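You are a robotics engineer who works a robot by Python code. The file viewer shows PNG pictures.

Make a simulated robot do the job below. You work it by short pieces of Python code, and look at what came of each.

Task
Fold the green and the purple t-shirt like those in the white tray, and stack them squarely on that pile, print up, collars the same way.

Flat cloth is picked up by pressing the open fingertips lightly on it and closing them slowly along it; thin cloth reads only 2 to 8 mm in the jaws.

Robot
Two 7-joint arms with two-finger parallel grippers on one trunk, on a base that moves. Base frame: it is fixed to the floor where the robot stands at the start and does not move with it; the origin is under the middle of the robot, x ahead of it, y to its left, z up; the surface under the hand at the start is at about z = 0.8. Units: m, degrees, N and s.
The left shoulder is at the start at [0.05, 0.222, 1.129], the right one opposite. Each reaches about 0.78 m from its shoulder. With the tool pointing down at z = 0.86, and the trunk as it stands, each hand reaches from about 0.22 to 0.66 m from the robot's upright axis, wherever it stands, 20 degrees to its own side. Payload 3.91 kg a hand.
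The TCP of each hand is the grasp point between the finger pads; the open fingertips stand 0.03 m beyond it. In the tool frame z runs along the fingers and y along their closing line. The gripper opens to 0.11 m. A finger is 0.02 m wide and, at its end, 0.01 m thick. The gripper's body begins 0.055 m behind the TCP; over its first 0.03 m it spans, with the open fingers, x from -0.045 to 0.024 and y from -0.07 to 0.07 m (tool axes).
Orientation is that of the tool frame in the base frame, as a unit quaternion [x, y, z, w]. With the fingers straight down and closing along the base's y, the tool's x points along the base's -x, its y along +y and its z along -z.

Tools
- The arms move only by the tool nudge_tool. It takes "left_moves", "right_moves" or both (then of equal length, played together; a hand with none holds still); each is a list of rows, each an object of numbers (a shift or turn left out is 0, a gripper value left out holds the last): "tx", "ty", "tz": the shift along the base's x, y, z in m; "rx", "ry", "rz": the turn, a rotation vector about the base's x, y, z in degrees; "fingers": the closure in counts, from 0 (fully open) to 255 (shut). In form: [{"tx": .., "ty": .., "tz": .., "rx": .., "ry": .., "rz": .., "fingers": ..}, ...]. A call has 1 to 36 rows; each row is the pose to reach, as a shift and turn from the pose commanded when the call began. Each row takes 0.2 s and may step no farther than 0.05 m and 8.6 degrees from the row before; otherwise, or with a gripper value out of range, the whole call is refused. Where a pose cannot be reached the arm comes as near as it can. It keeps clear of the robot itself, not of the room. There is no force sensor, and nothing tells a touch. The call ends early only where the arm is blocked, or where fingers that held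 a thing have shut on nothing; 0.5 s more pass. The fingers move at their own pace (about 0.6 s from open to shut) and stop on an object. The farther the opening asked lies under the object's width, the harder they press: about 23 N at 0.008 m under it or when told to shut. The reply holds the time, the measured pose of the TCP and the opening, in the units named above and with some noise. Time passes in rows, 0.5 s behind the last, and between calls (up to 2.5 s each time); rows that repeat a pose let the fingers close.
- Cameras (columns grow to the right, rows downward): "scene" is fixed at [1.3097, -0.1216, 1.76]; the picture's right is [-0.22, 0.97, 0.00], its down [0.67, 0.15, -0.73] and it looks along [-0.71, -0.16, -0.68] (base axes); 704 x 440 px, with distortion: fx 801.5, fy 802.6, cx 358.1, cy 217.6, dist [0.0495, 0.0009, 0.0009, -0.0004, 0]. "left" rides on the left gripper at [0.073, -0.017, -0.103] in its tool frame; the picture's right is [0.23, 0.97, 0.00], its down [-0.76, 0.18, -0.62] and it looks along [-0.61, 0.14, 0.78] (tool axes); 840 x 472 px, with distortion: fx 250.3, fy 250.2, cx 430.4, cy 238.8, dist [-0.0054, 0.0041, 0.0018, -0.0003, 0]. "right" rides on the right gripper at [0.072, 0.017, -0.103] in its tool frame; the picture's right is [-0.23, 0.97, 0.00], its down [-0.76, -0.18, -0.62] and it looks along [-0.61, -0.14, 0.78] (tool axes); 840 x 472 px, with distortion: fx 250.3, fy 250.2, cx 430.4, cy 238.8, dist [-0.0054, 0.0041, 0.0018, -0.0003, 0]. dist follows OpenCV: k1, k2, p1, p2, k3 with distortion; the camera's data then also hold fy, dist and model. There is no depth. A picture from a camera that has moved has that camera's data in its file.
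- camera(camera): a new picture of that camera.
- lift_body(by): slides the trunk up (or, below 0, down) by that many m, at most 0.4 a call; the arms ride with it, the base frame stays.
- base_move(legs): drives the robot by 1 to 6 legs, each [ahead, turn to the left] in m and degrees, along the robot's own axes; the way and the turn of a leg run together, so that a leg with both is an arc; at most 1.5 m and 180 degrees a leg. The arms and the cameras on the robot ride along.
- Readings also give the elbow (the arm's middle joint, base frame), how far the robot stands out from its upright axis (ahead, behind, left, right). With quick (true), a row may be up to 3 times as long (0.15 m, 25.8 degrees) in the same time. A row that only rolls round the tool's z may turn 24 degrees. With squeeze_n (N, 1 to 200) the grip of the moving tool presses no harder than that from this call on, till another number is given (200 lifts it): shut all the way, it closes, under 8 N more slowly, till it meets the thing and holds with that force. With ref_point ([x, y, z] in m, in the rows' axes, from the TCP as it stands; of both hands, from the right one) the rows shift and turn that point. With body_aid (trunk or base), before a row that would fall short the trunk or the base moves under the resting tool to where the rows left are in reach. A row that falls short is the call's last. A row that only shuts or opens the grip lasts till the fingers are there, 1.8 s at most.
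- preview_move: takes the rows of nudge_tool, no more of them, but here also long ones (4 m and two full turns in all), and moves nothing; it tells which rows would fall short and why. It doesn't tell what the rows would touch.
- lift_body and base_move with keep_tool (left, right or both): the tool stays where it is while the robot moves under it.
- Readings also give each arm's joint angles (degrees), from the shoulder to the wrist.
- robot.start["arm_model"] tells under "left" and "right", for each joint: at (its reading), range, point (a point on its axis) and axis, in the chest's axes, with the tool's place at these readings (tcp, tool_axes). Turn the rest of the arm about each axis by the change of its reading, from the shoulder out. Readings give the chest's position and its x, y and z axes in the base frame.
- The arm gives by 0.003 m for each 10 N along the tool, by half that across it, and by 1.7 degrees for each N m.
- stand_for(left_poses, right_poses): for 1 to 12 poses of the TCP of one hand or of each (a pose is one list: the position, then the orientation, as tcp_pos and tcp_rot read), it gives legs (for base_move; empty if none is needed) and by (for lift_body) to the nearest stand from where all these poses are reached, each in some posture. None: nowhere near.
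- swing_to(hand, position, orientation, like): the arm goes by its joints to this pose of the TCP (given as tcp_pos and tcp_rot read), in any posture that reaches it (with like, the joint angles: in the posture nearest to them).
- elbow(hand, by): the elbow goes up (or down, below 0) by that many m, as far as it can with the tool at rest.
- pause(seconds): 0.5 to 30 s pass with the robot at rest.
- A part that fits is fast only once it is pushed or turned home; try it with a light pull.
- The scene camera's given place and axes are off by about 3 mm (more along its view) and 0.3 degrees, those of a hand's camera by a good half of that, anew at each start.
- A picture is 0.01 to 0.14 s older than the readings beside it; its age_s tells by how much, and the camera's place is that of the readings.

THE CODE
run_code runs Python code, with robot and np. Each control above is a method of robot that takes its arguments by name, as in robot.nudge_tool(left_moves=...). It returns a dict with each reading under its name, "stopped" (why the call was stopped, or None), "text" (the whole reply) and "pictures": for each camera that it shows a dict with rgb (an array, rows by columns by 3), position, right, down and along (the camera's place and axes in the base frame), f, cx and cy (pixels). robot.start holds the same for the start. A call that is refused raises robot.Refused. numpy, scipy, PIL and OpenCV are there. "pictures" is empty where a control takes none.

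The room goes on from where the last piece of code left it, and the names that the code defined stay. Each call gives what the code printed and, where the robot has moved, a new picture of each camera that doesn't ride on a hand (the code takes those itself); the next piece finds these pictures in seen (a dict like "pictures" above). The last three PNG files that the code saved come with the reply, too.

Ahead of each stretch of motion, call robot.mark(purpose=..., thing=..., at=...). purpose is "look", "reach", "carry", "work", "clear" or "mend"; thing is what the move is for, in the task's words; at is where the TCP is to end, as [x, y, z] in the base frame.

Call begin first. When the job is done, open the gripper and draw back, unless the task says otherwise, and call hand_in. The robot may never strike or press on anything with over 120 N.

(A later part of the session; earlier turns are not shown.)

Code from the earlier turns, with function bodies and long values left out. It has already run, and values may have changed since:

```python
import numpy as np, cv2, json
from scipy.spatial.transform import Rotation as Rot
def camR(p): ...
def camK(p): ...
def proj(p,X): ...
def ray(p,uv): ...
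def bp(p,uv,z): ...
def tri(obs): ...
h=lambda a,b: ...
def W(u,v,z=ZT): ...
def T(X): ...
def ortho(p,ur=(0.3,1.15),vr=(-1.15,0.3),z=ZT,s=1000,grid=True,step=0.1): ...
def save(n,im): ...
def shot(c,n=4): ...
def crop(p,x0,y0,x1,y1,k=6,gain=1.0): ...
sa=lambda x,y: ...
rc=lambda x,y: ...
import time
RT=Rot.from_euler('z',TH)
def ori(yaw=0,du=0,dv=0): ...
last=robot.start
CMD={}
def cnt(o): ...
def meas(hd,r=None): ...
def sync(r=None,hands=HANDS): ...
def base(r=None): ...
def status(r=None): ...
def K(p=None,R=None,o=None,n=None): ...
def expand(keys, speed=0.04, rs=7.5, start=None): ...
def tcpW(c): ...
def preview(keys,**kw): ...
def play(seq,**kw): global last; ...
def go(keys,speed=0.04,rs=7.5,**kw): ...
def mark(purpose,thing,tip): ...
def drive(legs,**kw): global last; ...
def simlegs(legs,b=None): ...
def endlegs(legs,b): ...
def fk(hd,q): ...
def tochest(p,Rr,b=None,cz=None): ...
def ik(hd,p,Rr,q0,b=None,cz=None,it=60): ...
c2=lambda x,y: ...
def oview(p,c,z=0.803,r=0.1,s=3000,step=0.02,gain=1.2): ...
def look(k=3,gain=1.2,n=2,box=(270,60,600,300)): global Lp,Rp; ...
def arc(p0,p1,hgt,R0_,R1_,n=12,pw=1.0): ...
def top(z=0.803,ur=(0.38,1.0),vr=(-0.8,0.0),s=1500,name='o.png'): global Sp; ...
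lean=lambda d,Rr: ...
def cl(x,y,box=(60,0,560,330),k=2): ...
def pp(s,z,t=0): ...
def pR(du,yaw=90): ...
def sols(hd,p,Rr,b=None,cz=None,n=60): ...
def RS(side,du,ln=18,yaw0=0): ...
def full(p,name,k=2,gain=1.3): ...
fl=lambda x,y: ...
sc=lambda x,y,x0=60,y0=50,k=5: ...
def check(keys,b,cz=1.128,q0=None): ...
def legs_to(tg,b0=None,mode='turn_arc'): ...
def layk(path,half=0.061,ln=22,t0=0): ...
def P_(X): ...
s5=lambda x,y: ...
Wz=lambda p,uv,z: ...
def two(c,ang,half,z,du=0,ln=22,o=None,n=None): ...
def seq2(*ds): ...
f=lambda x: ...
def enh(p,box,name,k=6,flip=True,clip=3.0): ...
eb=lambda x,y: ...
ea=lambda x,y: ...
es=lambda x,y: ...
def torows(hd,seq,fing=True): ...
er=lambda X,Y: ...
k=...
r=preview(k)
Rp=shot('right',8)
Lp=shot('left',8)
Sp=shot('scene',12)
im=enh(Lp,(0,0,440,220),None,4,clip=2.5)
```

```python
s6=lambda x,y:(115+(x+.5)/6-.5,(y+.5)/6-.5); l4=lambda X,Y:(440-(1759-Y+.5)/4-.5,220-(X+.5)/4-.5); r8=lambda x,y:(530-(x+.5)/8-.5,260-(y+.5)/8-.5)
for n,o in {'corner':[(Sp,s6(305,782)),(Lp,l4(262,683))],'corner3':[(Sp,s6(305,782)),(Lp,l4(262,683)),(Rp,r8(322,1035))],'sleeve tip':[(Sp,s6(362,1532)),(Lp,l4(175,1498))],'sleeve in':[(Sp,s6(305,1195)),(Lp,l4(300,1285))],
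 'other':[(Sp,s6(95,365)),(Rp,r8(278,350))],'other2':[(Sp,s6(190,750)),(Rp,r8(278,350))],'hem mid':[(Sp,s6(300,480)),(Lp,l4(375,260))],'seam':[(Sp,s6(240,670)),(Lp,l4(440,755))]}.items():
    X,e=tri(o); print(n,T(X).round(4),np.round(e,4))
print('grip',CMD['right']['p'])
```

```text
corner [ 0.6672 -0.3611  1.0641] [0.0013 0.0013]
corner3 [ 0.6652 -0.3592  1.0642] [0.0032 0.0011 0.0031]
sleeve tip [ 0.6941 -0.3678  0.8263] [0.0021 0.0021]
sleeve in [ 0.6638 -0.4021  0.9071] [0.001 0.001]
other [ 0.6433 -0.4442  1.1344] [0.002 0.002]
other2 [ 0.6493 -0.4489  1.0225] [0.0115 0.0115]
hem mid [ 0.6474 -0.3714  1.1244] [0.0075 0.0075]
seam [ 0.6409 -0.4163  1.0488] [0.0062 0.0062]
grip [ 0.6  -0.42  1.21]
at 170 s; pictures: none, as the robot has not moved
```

```python
def frame(z,x):
    z=np.array(z,float); z/=np.linalg.norm(z); x=np.array(x,float); x-=z*(x@z); x/=np.linalg.norm(x); return Rot.from_matrix(np.c_[x,np.cross(z,x),z])
RC=frame([-0.40,-0.91,0.0],[-0.2,0.0,1.0]); print(RC.as_matrix().T.round(2), np.degrees((RC*CMD['left']['R'].inv()).as_rotvec()))
C1=np.array([0.666,-0.360,1.064]); zt=RC.apply([0,0,1])
pre=C1+[0,0,0.012]-0.035*zt
k={'left':[K([0.67,-0.23,1.04],Rot.from_rotvec(0.65*(RC*CMD['left']['R'].inv()).as_rotvec())*CMD['left']['R'],0.05),K(pre,RC,0.04)]}
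r=preview(k)
mark('reach','purple t-shirt',C1)
if 'every row' in r['text']:
    go(k); Lp=shot('left',6); Sp=shot('scene',6)
    enh(Lp,(200,0,680,300),'l.png',3,clip=2); enh(Sp,(100,0,330,280),'s.png',4,False,2.0)
```

```text
[[-0.16  0.07  0.98]
 [-0.9   0.4  -0.18]
 [-0.4  -0.92  0.  ]] [-20.25502203  71.74494353   3.9972733 ]
rows 11 | every row is in reach
t 172.8 stopped None base [ 0.209 -0.343  0.736] chest z 1.1254
left tip [ 0.6806 -0.3284  1.076 ] err mm [ 0.5 -0.4  0. ] ang 0.2 open 0.0406 elbow [0.52 0.02 1.11] q [85.9, 30.6, -92.7, 65.3, -0.1, 79.6, -106.2]
right tip [ 0.6    -0.4195  1.2101] err mm [0.  0.5 0.1] ang 0.3 open 0.0034 elbow [ 0.51 -0.72  1.2 ] q [105.0, 34.3, -54.6, 91.3, -61.2, 104.2, -15.9]
at 173 s; pictures: scene, l.png, s.png
```

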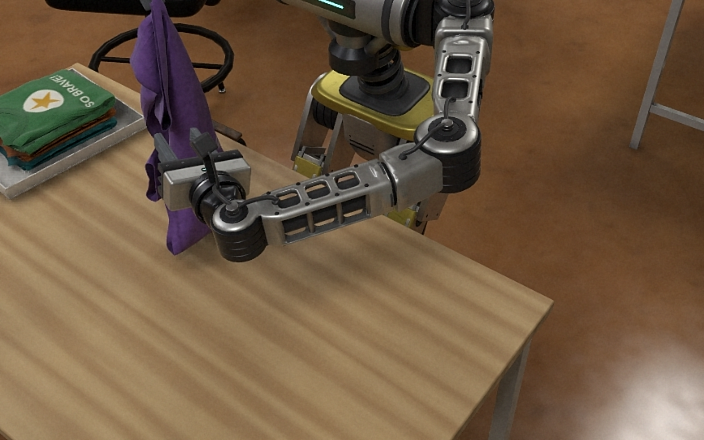

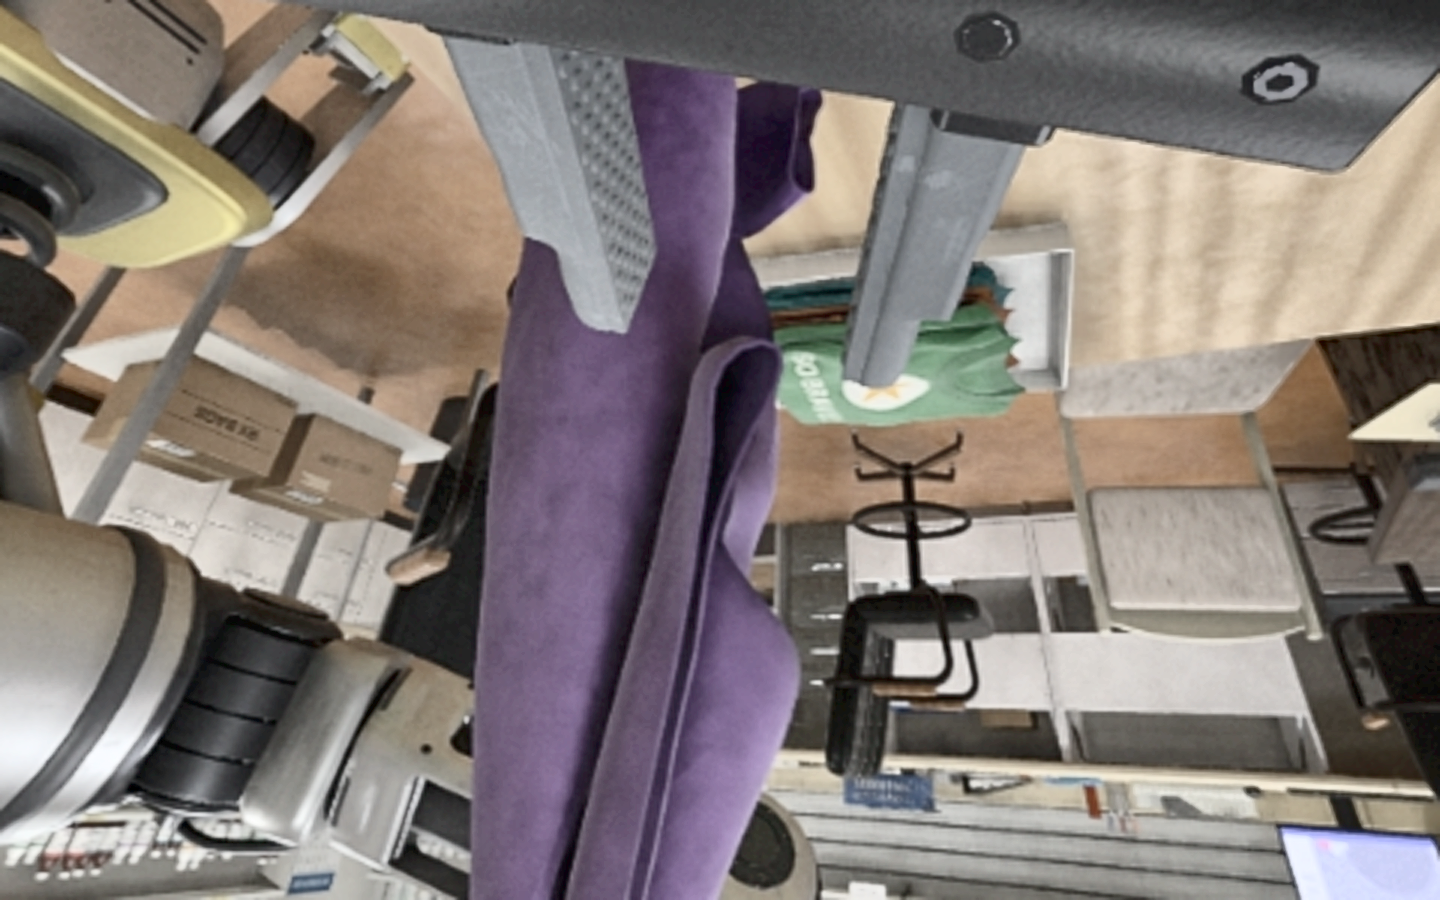

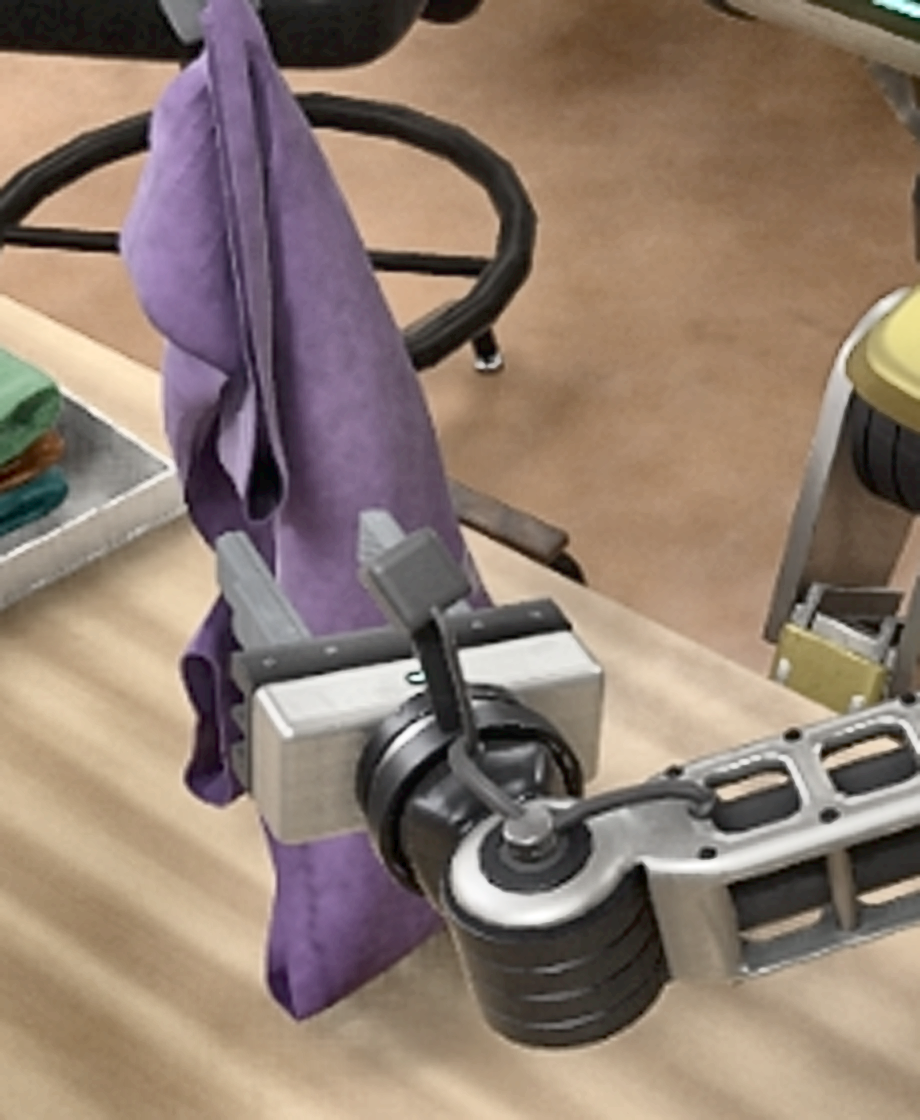

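```python
X,e=tri([(Lp,(680-750/3-.5,300-338/3-.5)),(Sp,(100+262/4-.5,520/4-.5))]); print(T(X),e)
C1=T(X); g=C1+0.028*zt+[0,0,0.005]
k={'left':[K(g,o=0.034,n=4),K(o=0.008,n=3),K(o=0.0,n=1)]}
r=preview(k)
if 'every row' in r['text']:
    go(k); Lp=shot('left',6); Sp=shot('scene',6)
    enh(Lp,(200,0,680,300),'l.png',3,clip=2); enh(Sp,(100,0,330,280),'s.png',4,False,2.0)
```

```text
[ 0.66724309 -0.36113386  1.06446601] [0.001098597040620599, 0.001098597040620532]
rows 8 | every row is in reach
t 175.9 stopped None base [ 0.209 -0.343  0.736] chest z 1.1261
left tip [ 0.6564 -0.3866  1.0696] err mm [0.4 0.2 0.2] ang 0.1 open 0.0029 elbow [0.53 0.   1.1 ] q [85.2, 27.4, -93.2, 72.6, 0.0, 69.0, -107.2]
right tip [ 0.6002 -0.4196  1.2099] err mm [ 0.2  0.4 -0.1] ang 0.3 open 0.0034 elbow [ 0.51 -0.72  1.2 ] q [104.9, 34.4, -54.7, 91.4, -61.2, 104.1, -15.9]
at 176 s; pictures: scene, l.png, s.png
```

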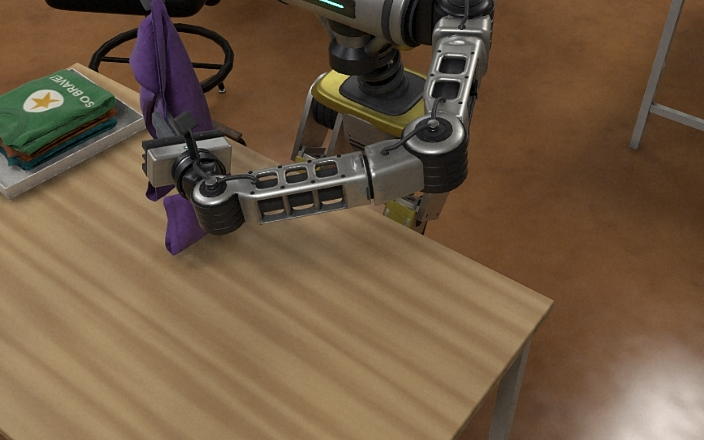

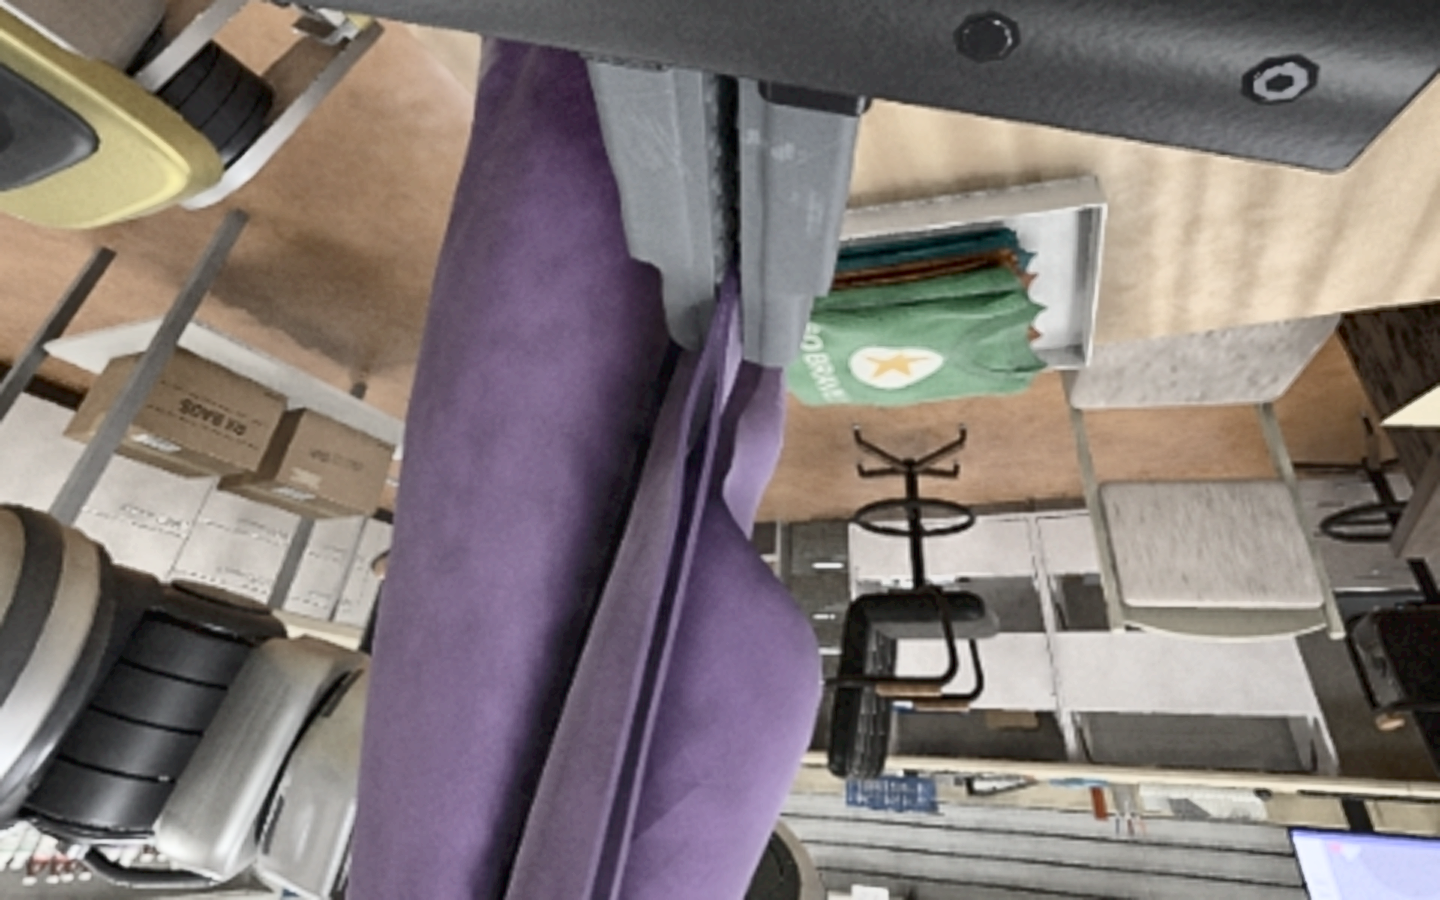

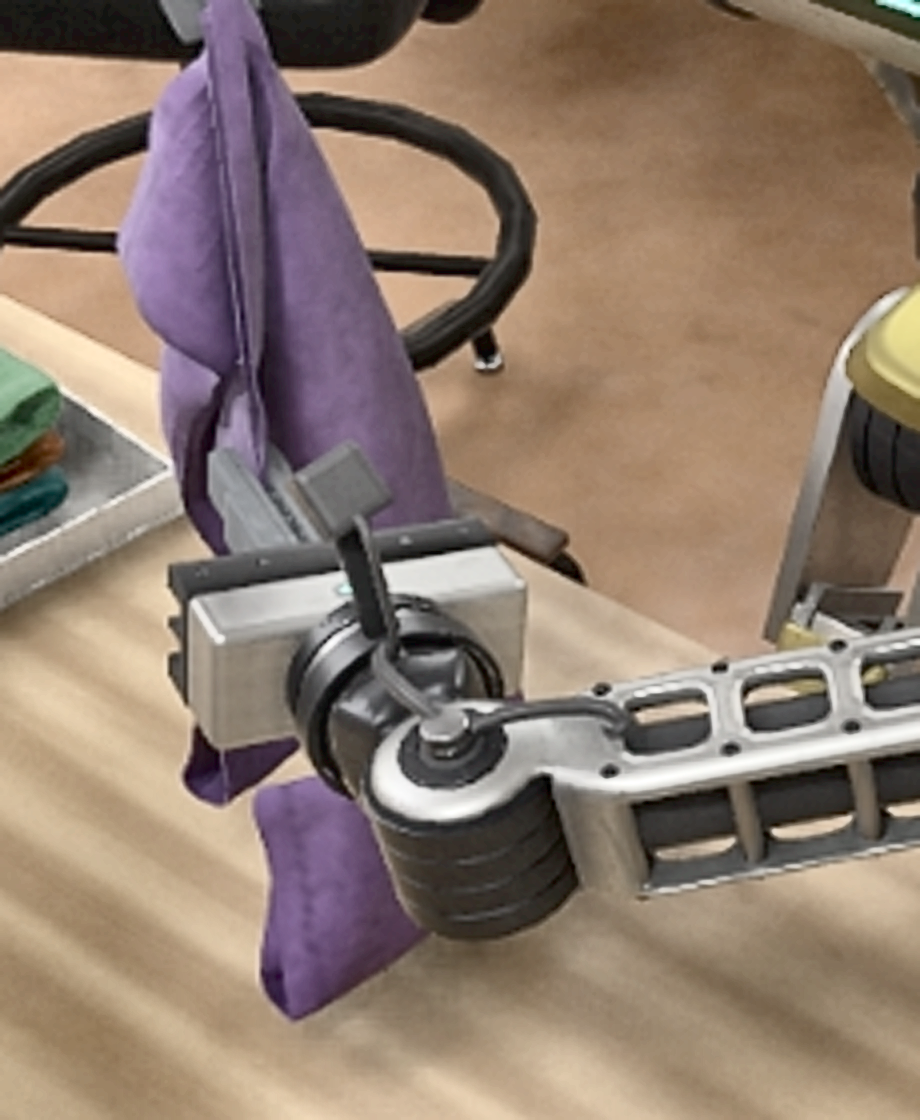

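```python
k={'left':[K([0.635,-0.31,1.13],RS('left',0,60,-12)),K([0.60,-0.275,1.225],RS('left',0,28)),K(n=2),K([0.60,-0.30,1.26],RS('left',0,22),n=3),K(n=3)],
   'right':[K(),K([0.60,-0.42,1.20]),K(o=0.05,n=2),K([0.59,-0.52,1.16],RS('right',0,50),n=3),K([0.57,-0.56,1.02],RS('right',0,70),n=3)]}
r=preview(k)
mark('work','purple t-shirt',[0.60,-0.30,1.26])
if 'every row' in r['text']:
    go(k); time.sleep(2.5); Rp=shot('right',3); Lp=shot('left',3); Sp=shot('scene',3)
    enh(Rp,(160,0,680,300),'r.png',3,clip=2); enh(Sp,(100,0,330,330),'s.png',4,False,2.0); enh(Lp,(330,60,560,260),'l.png',4,clip=2)
```

```text
rows 19 | every row is in reach
t 180.9 stopped None base [ 0.209 -0.343  0.736] chest z 1.1265
left tip [ 0.6003 -0.3     1.26  ] err mm [0.3 0.  0. ] ang 0.4 open 0.0027 elbow [ 0.41 -0.02  1.36] q [148.2, 22.1, -112.8, 74.4, -25.3, 90.4, -39.5]
right tip [ 0.5706 -0.5598  1.02  ] err mm [ 0.6  0.2 -0. ] ang 0.3 open 0.0503 elbow [ 0.3  -0.86  1.11] q [37.9, 86.6, -42.0, 110.0, -24.5, 67.1, -84.5]
at 182 s; pictures: scene, r.png, s.png, l.png
```

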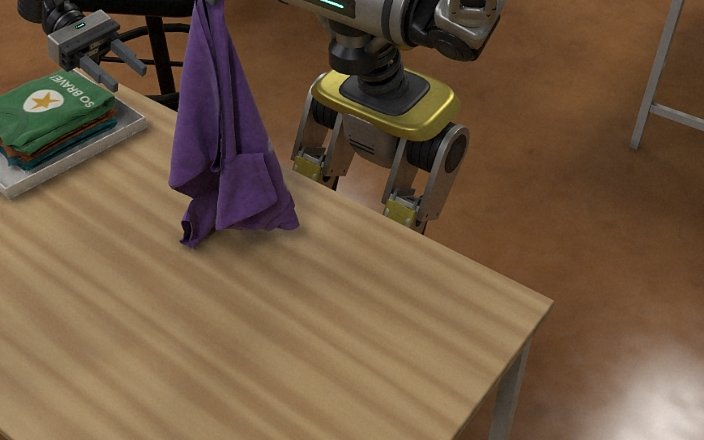

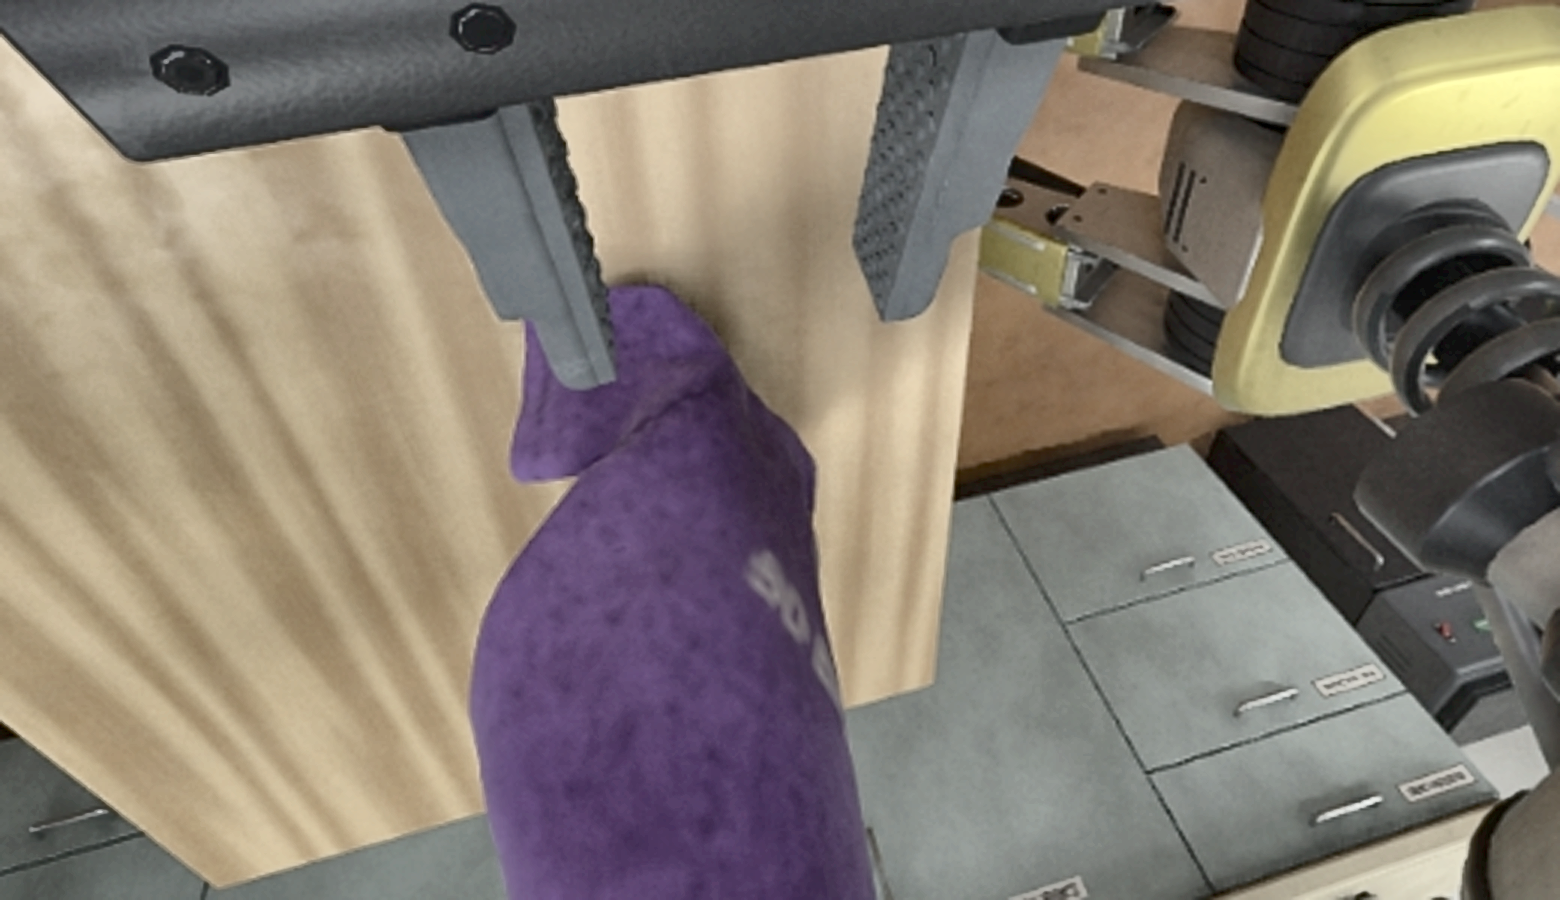

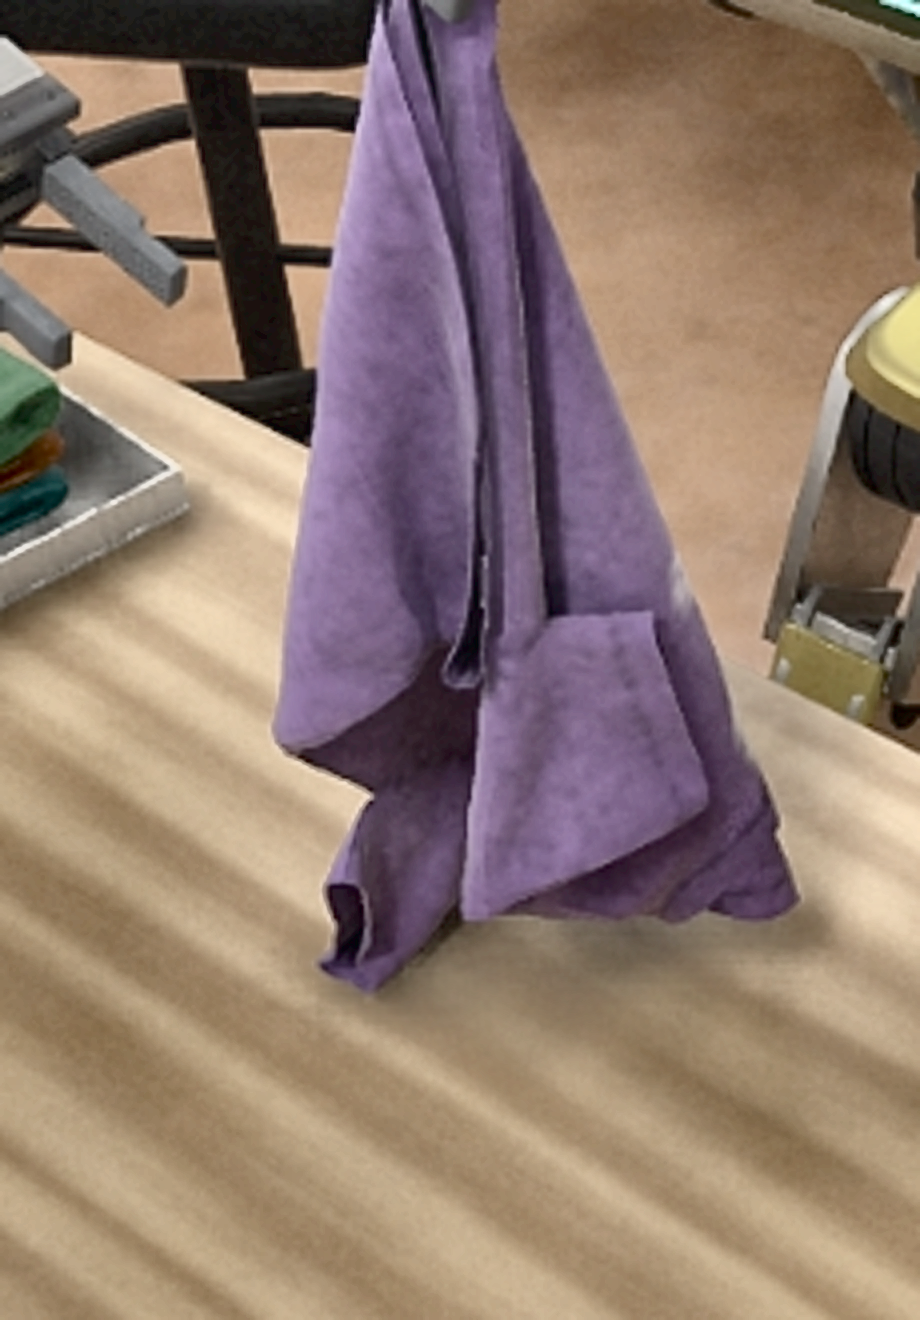

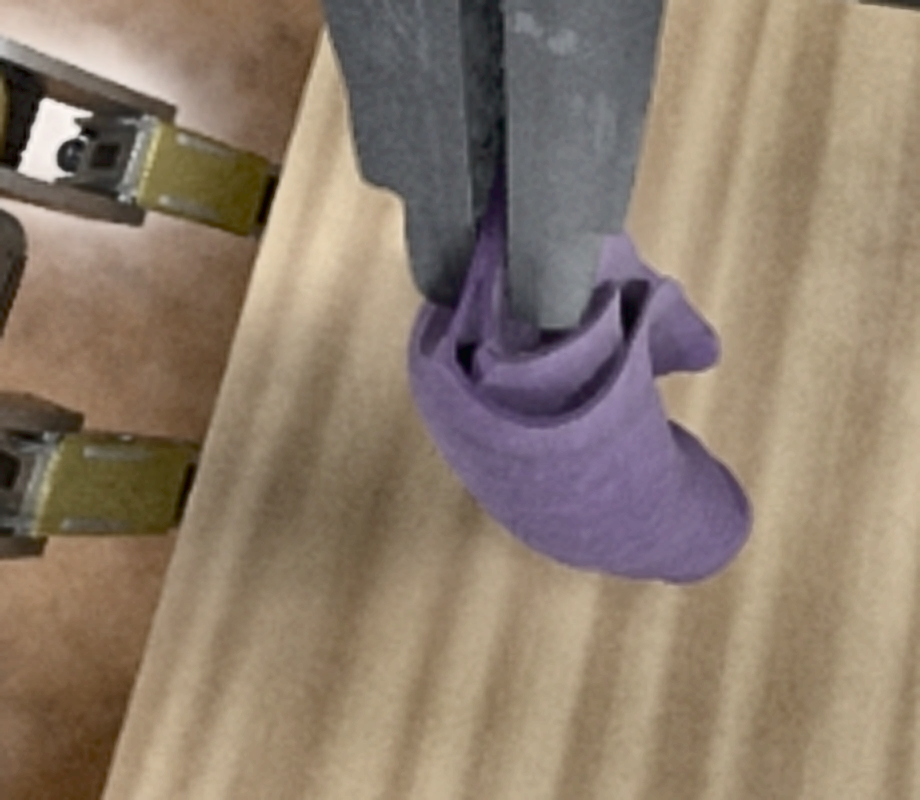

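```python
s4=lambda x,y:(100+(x+.5)/4-.5,(y+.5)/4-.5); lq=lambda x,y:(560-(x+.5)/4-.5,260-(y+.5)/4-.5); rq=lambda x,y:(680-(x+.5)/3-.5,300-(y+.5)/3-.5)
for n,o in {'corner':[(Sp,s4(462,686)),(Lp,lq(662,280))],'corner_b':[(Sp,s4(462,686)),(Lp,lq(630,283))],'root':[(Sp,s4(278,742)),(Lp,lq(750,520))],'root_r':[(Sp,s4(278,742)),(Rp,rq(472,700))],'sleeve':[(Sp,s4(468,915)),(Lp,lq(718,355))]}.items():
    X,e=tri(o); print(n,T(X).round(4),np.round(e,4))
```

```text
corner [ 0.6411 -0.2809  1.0112] [0.0118 0.0118]
corner_b [ 0.6322 -0.286   1.0041] [0.0154 0.0154]
root [ 0.6841 -0.3561  0.9722] [0.0006 0.0006]
root_r [ 0.6845 -0.3554  0.9733] [0.0008 0.0008]
sleeve [ 0.6665 -0.2903  0.9063] [0.0024 0.0024]
at 182 s; pictures: none, as the robot has not moved
```

```python
for z in (0.96,0.98,1.0,1.02): 
    X=T(bp(Sp,s4(462,686),z)); print(X.round(3),round(np.linalg.norm(X-CMD['left']['p']),3), ((560-proj(Lp,RT.apply(X))[0])*4).round(),((260-proj(Lp,RT.apply(X))[1])*4).round())
for tg,yw,du,dv in [([0.52,-0.36,1.27],-60,10,-15),([0.50,-0.38,1.27],-70,10,-20),([0.50,-0.36,1.29],-55,15,-20)]:
    k={'left':[K((CMD['left']['p']+tg)/2,ori(yaw=(90+yw)/2,du=du/2,dv=(dv-22)/2)),K(tg,ori(yaw=yw,du=du,dv=dv))]}
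    r=preview(k)
    q=last['left_joint angles']
    for s in expand(k)['left']: q,e=ik('left',s['p'],s['R'],q)
    print(q.round(0),e)
```

```text
[ 0.61  -0.336  0.96 ] 0.302 581.0 429.0
[ 0.626 -0.317  0.98 ] 0.282 627.0 393.0
[ 0.642 -0.298  1.   ] 0.263 677.0 353.0
[ 0.658 -0.28   1.02 ] 0.248 731.0 310.0
rows 22 | every row is in reach
[ 139.   17.  -78.   85.  -49.   98. -158.] 0.00011139626410858902
rows 22 | every row is in reach
[ 138.   17.  -75.   89.  -49.   93. -163.] 0.0001405271326083845
rows 20 | every row is in reach
[ 143.   21.  -77.   90.  -49.   93. -151.] 2.601691387901034e-07
at 182 s; pictures: scene
```

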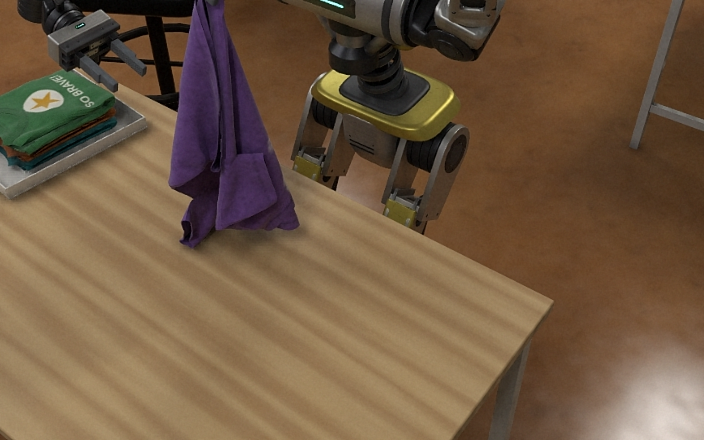

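```python
k={'left':[K([0.61,-0.30,1.29],ori(yaw=45,du=22,dv=-14)),K([0.63,-0.30,1.30],ori(yaw=-5,du=55,dv=-5))],
   'right':[K([0.53,-0.56,1.02],RS('right',5,70)),K([0.49,-0.54,1.02],RS('right',0,72,-20))]}
r=preview(k)
if 'every row' in r['text']:
    go(k,rs=6); time.sleep(2.5); Rp=shot('right',2); Lp=shot('left',2); Sp=shot('scene',2)
    enh(Rp,(160,0,680,300),'r.png',3,clip=2); enh(Sp,(100,0,350,330),'s.png',4,False,2.0); enh(Lp,(160,0,680,300),'l.png',3,clip=2)
```

```text
rows 17 | every row is in reach
t 186.6 stopped None base [ 0.209 -0.343  0.736] chest z 1.1263
left tip [ 0.6302 -0.2997  1.3001] err mm [0.2 0.3 0.1] ang 0.3 open 0.0027 elbow [ 0.39 -0.01  1.37] q [152.2, 25.9, -95.6, 104.1, -83.2, 81.0, -105.7]
right tip [ 0.4908 -0.5398  1.0201] err mm [0.8 0.2 0.1] ang 0.3 open 0.0503 elbow [ 0.18 -0.84  1.22] q [45.5, 118.4, -68.2, 140.7, 2.0, 39.8, -110.9]
at 190 s; pictures: scene, r.png, s.png, l.png
```

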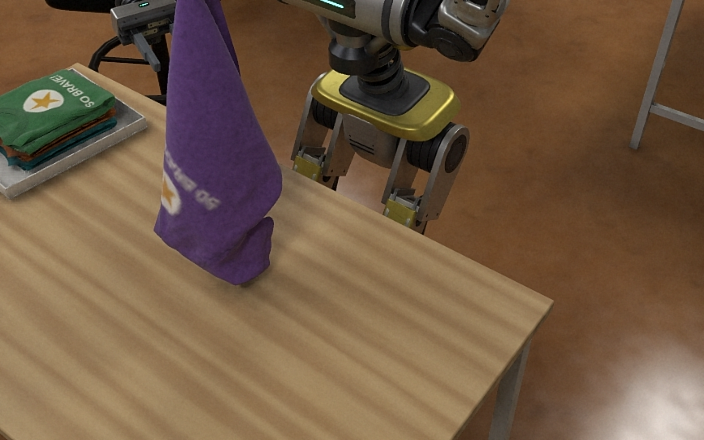

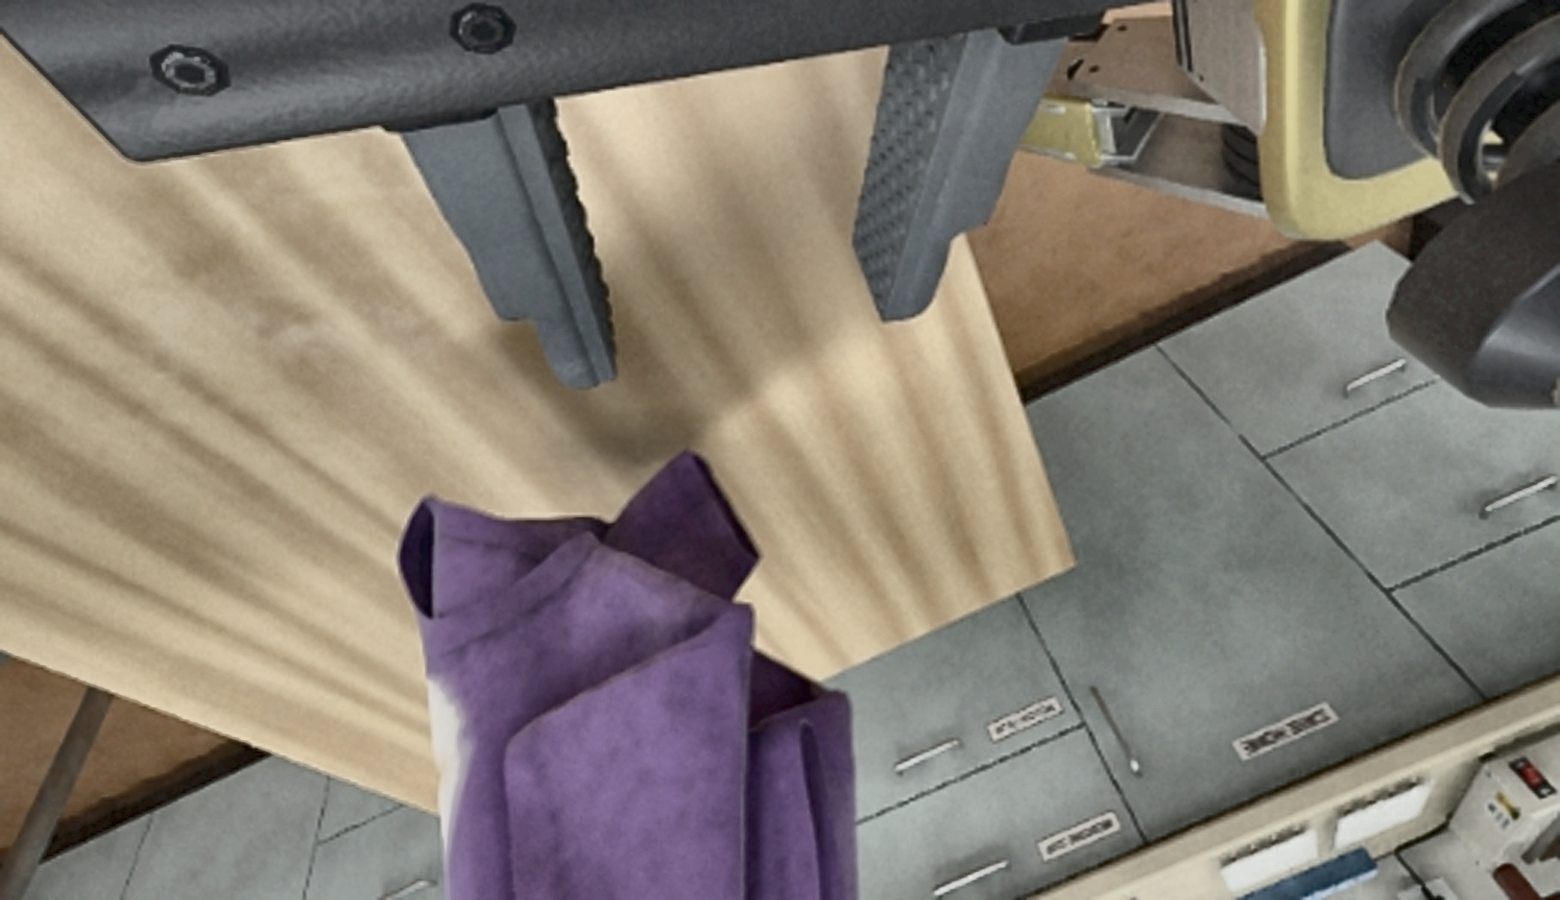

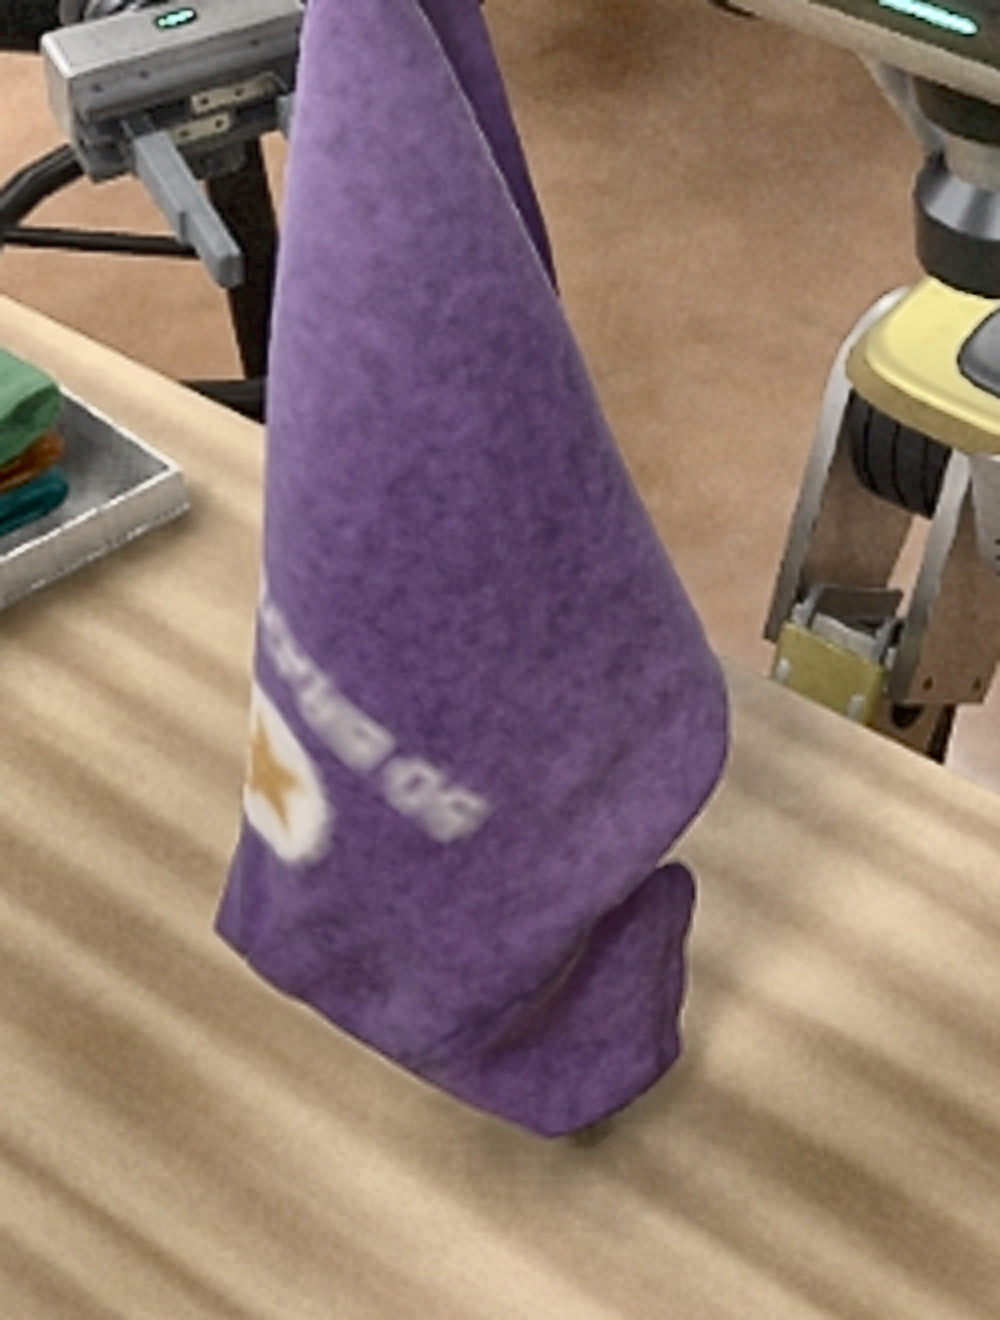

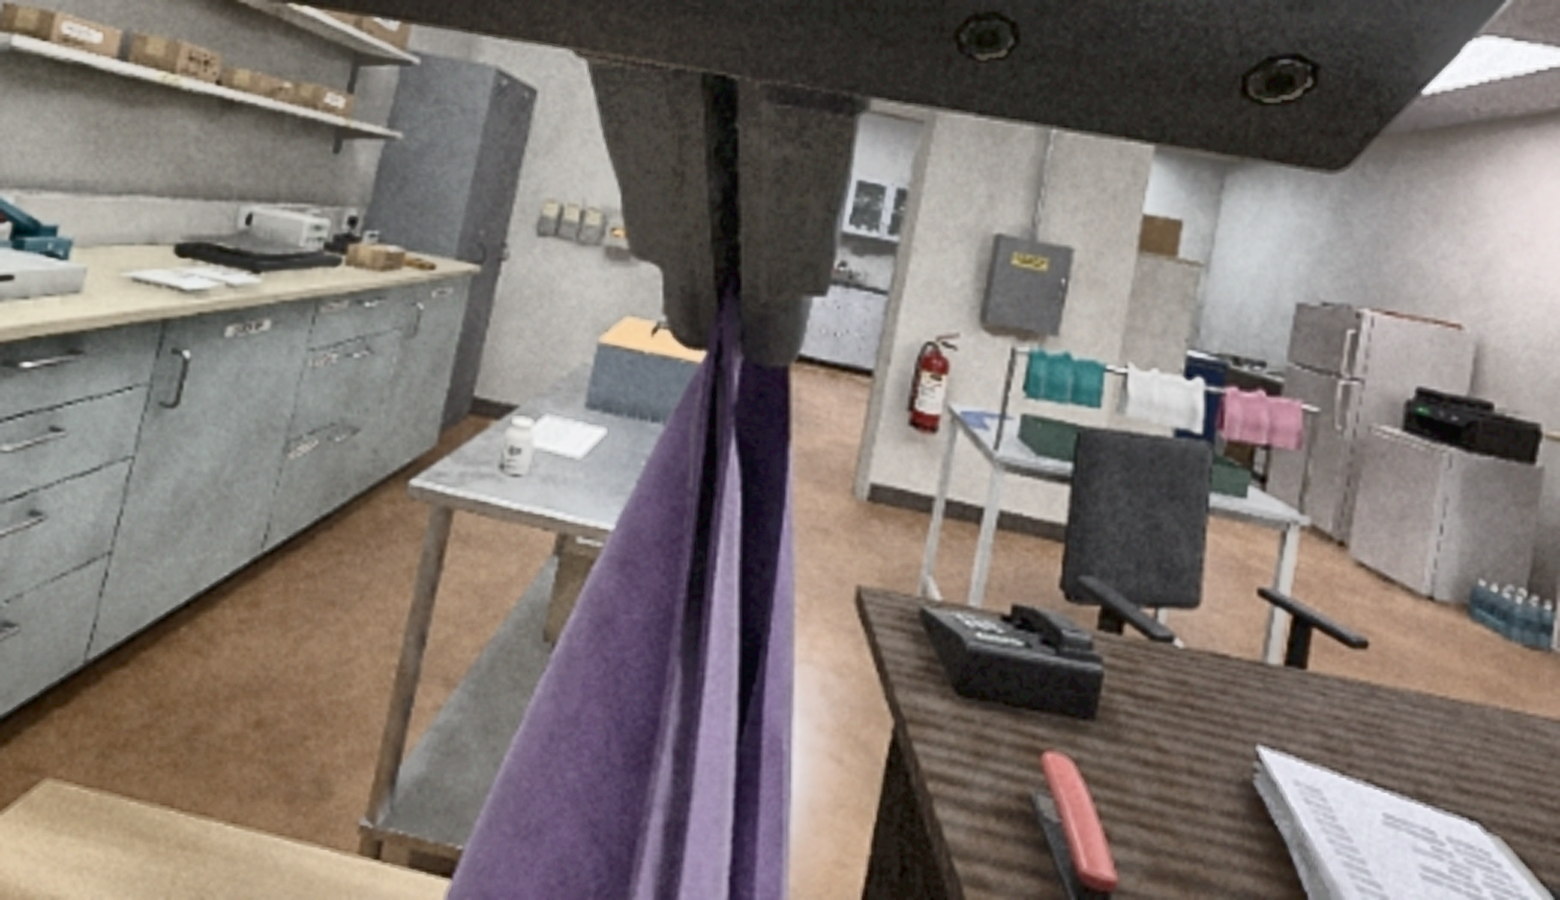

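```python
Ra=shot('right',6)
enh(Ra,(340,0,580,200),'r.png',6,False,2.5)
uv=rq(805,722); d=ray(Ra,uv)[0]
for t in np.arange(0.30,0.46,0.02):
    X=T(Ra['position']+d*t); print(round(t,2),X.round(3),round(np.linalg.norm(X-CMD['left']['p']),3))
```

```text
0.3 [ 0.547 -0.372  1.029] 0.293
0.32 [ 0.552 -0.354  1.022] 0.294
0.34 [ 0.557 -0.336  1.015] 0.296
0.36 [ 0.562 -0.318  1.008] 0.3
0.38 [ 0.567 -0.3    1.002] 0.305
0.4 [ 0.572 -0.282  0.995] 0.311
0.42 [ 0.577 -0.263  0.988] 0.319
0.44 [ 0.582 -0.245  0.981] 0.327
0.46 [ 0.587 -0.227  0.974] 0.336
at 192 s; pictures: r.png
```

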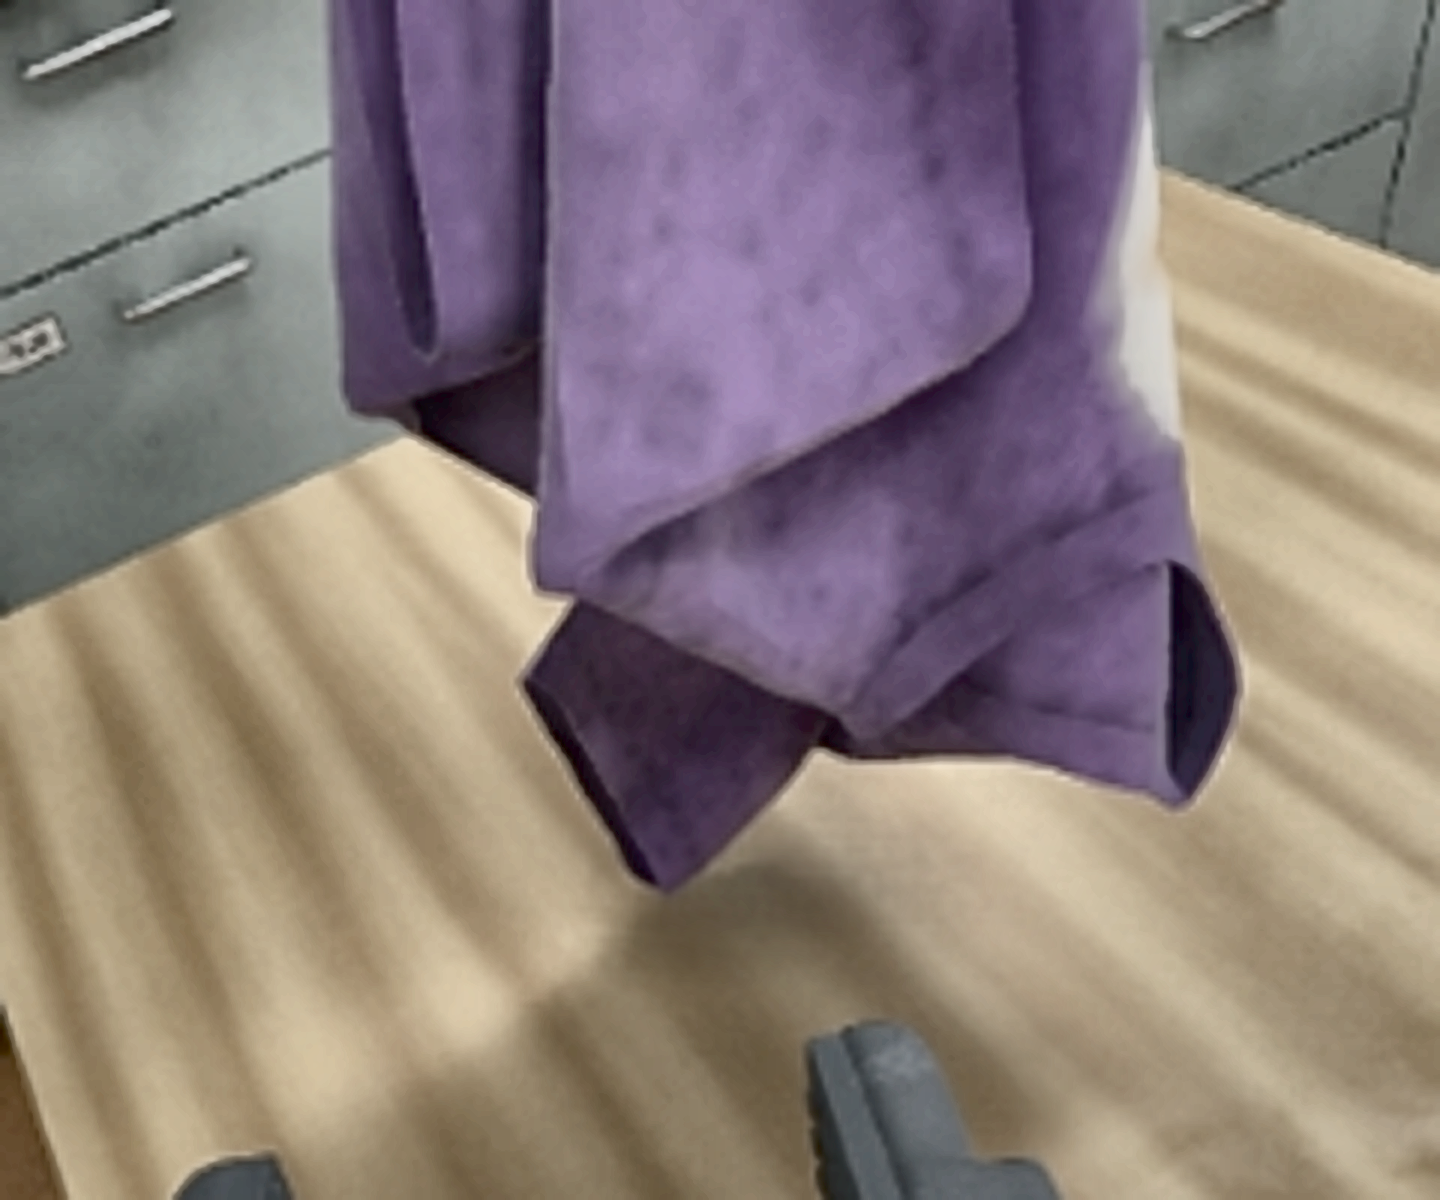

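```python
RD=frame([0.45,0.89,-0.1],[0,0,1]); zt=RD.apply([0,0,1])
pre=np.array([0.565,-0.305,1.012])-0.075*zt
k={'right':[K(pre,RD,0.035)]}
r=preview(k)
mark('reach','purple t-shirt',[0.57,-0.29,1.0])
if 'every row' in r['text']:
    go(k); time.sleep(2); Rb=shot('right',4)
    enh(Rb,(300,0,600,260),'r.png',5,False,2.5)
```

```text
rows 5 | right hand would fall short: row 1, 2, 3, 4, 5 (row 1: joint 4 at its end (1 is at the shoulder); short by 0.005 m and 0.0 degrees; the last pose is in reach with the trunk moved by 0.1 m; with body_aid the robot looks for a place from which the rows are in reach)
at 192 s; pictures: scene
```

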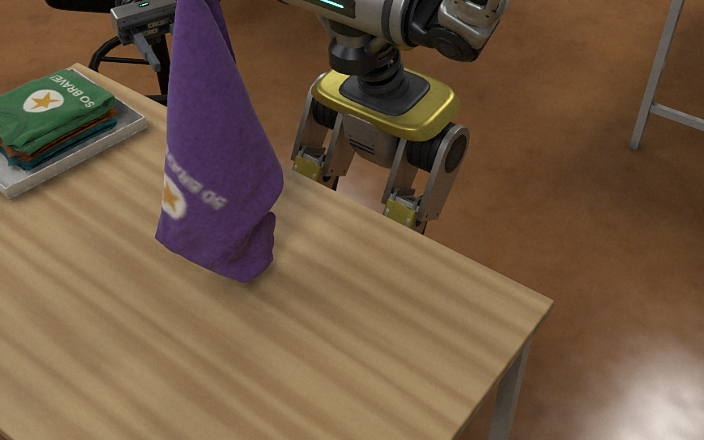

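```python
sh=np.array([0.06,0.03,0.005]); pre=np.array([0.565,-0.305,1.012])+sh-0.085*zt
p0=CMD['left']['p']
k={'right':[K([0.565,-0.47,1.01],n=5),K(pre,RD,0.035,n=5)],'left':[K(p0+sh*0.6,n=5),K(p0+sh,n=5)]}
r=preview(k)
if 'every row' in r['text']:
    go(k); time.sleep(2.5); Rb=shot('right',3)
    enh(Rb,(300,0,600,260),'r.png',5,False,2.5)
```

```text
rows 10 | every row is in reach
t 194.7 stopped None base [ 0.209 -0.343  0.736] chest z 1.1264
left tip [ 0.69   -0.2696  1.3047] err mm [-0.   0.4 -0.3] ang 0.2 open 0.0027 elbow [0.41 0.   1.35] q [146.7, 28.3, -98.2, 97.1, -87.4, 77.8, -114.8]
right tip [ 0.5871 -0.3502  1.025 ] err mm [ 0.2  0.3 -0.5] ang 0.4 open 0.0353 elbow [ 0.37 -0.8   0.97] q [28.8, 53.9, -43.7, 139.5, -129.4, 23.8, 11.0]
at 197 s; pictures: scene, r.png
```

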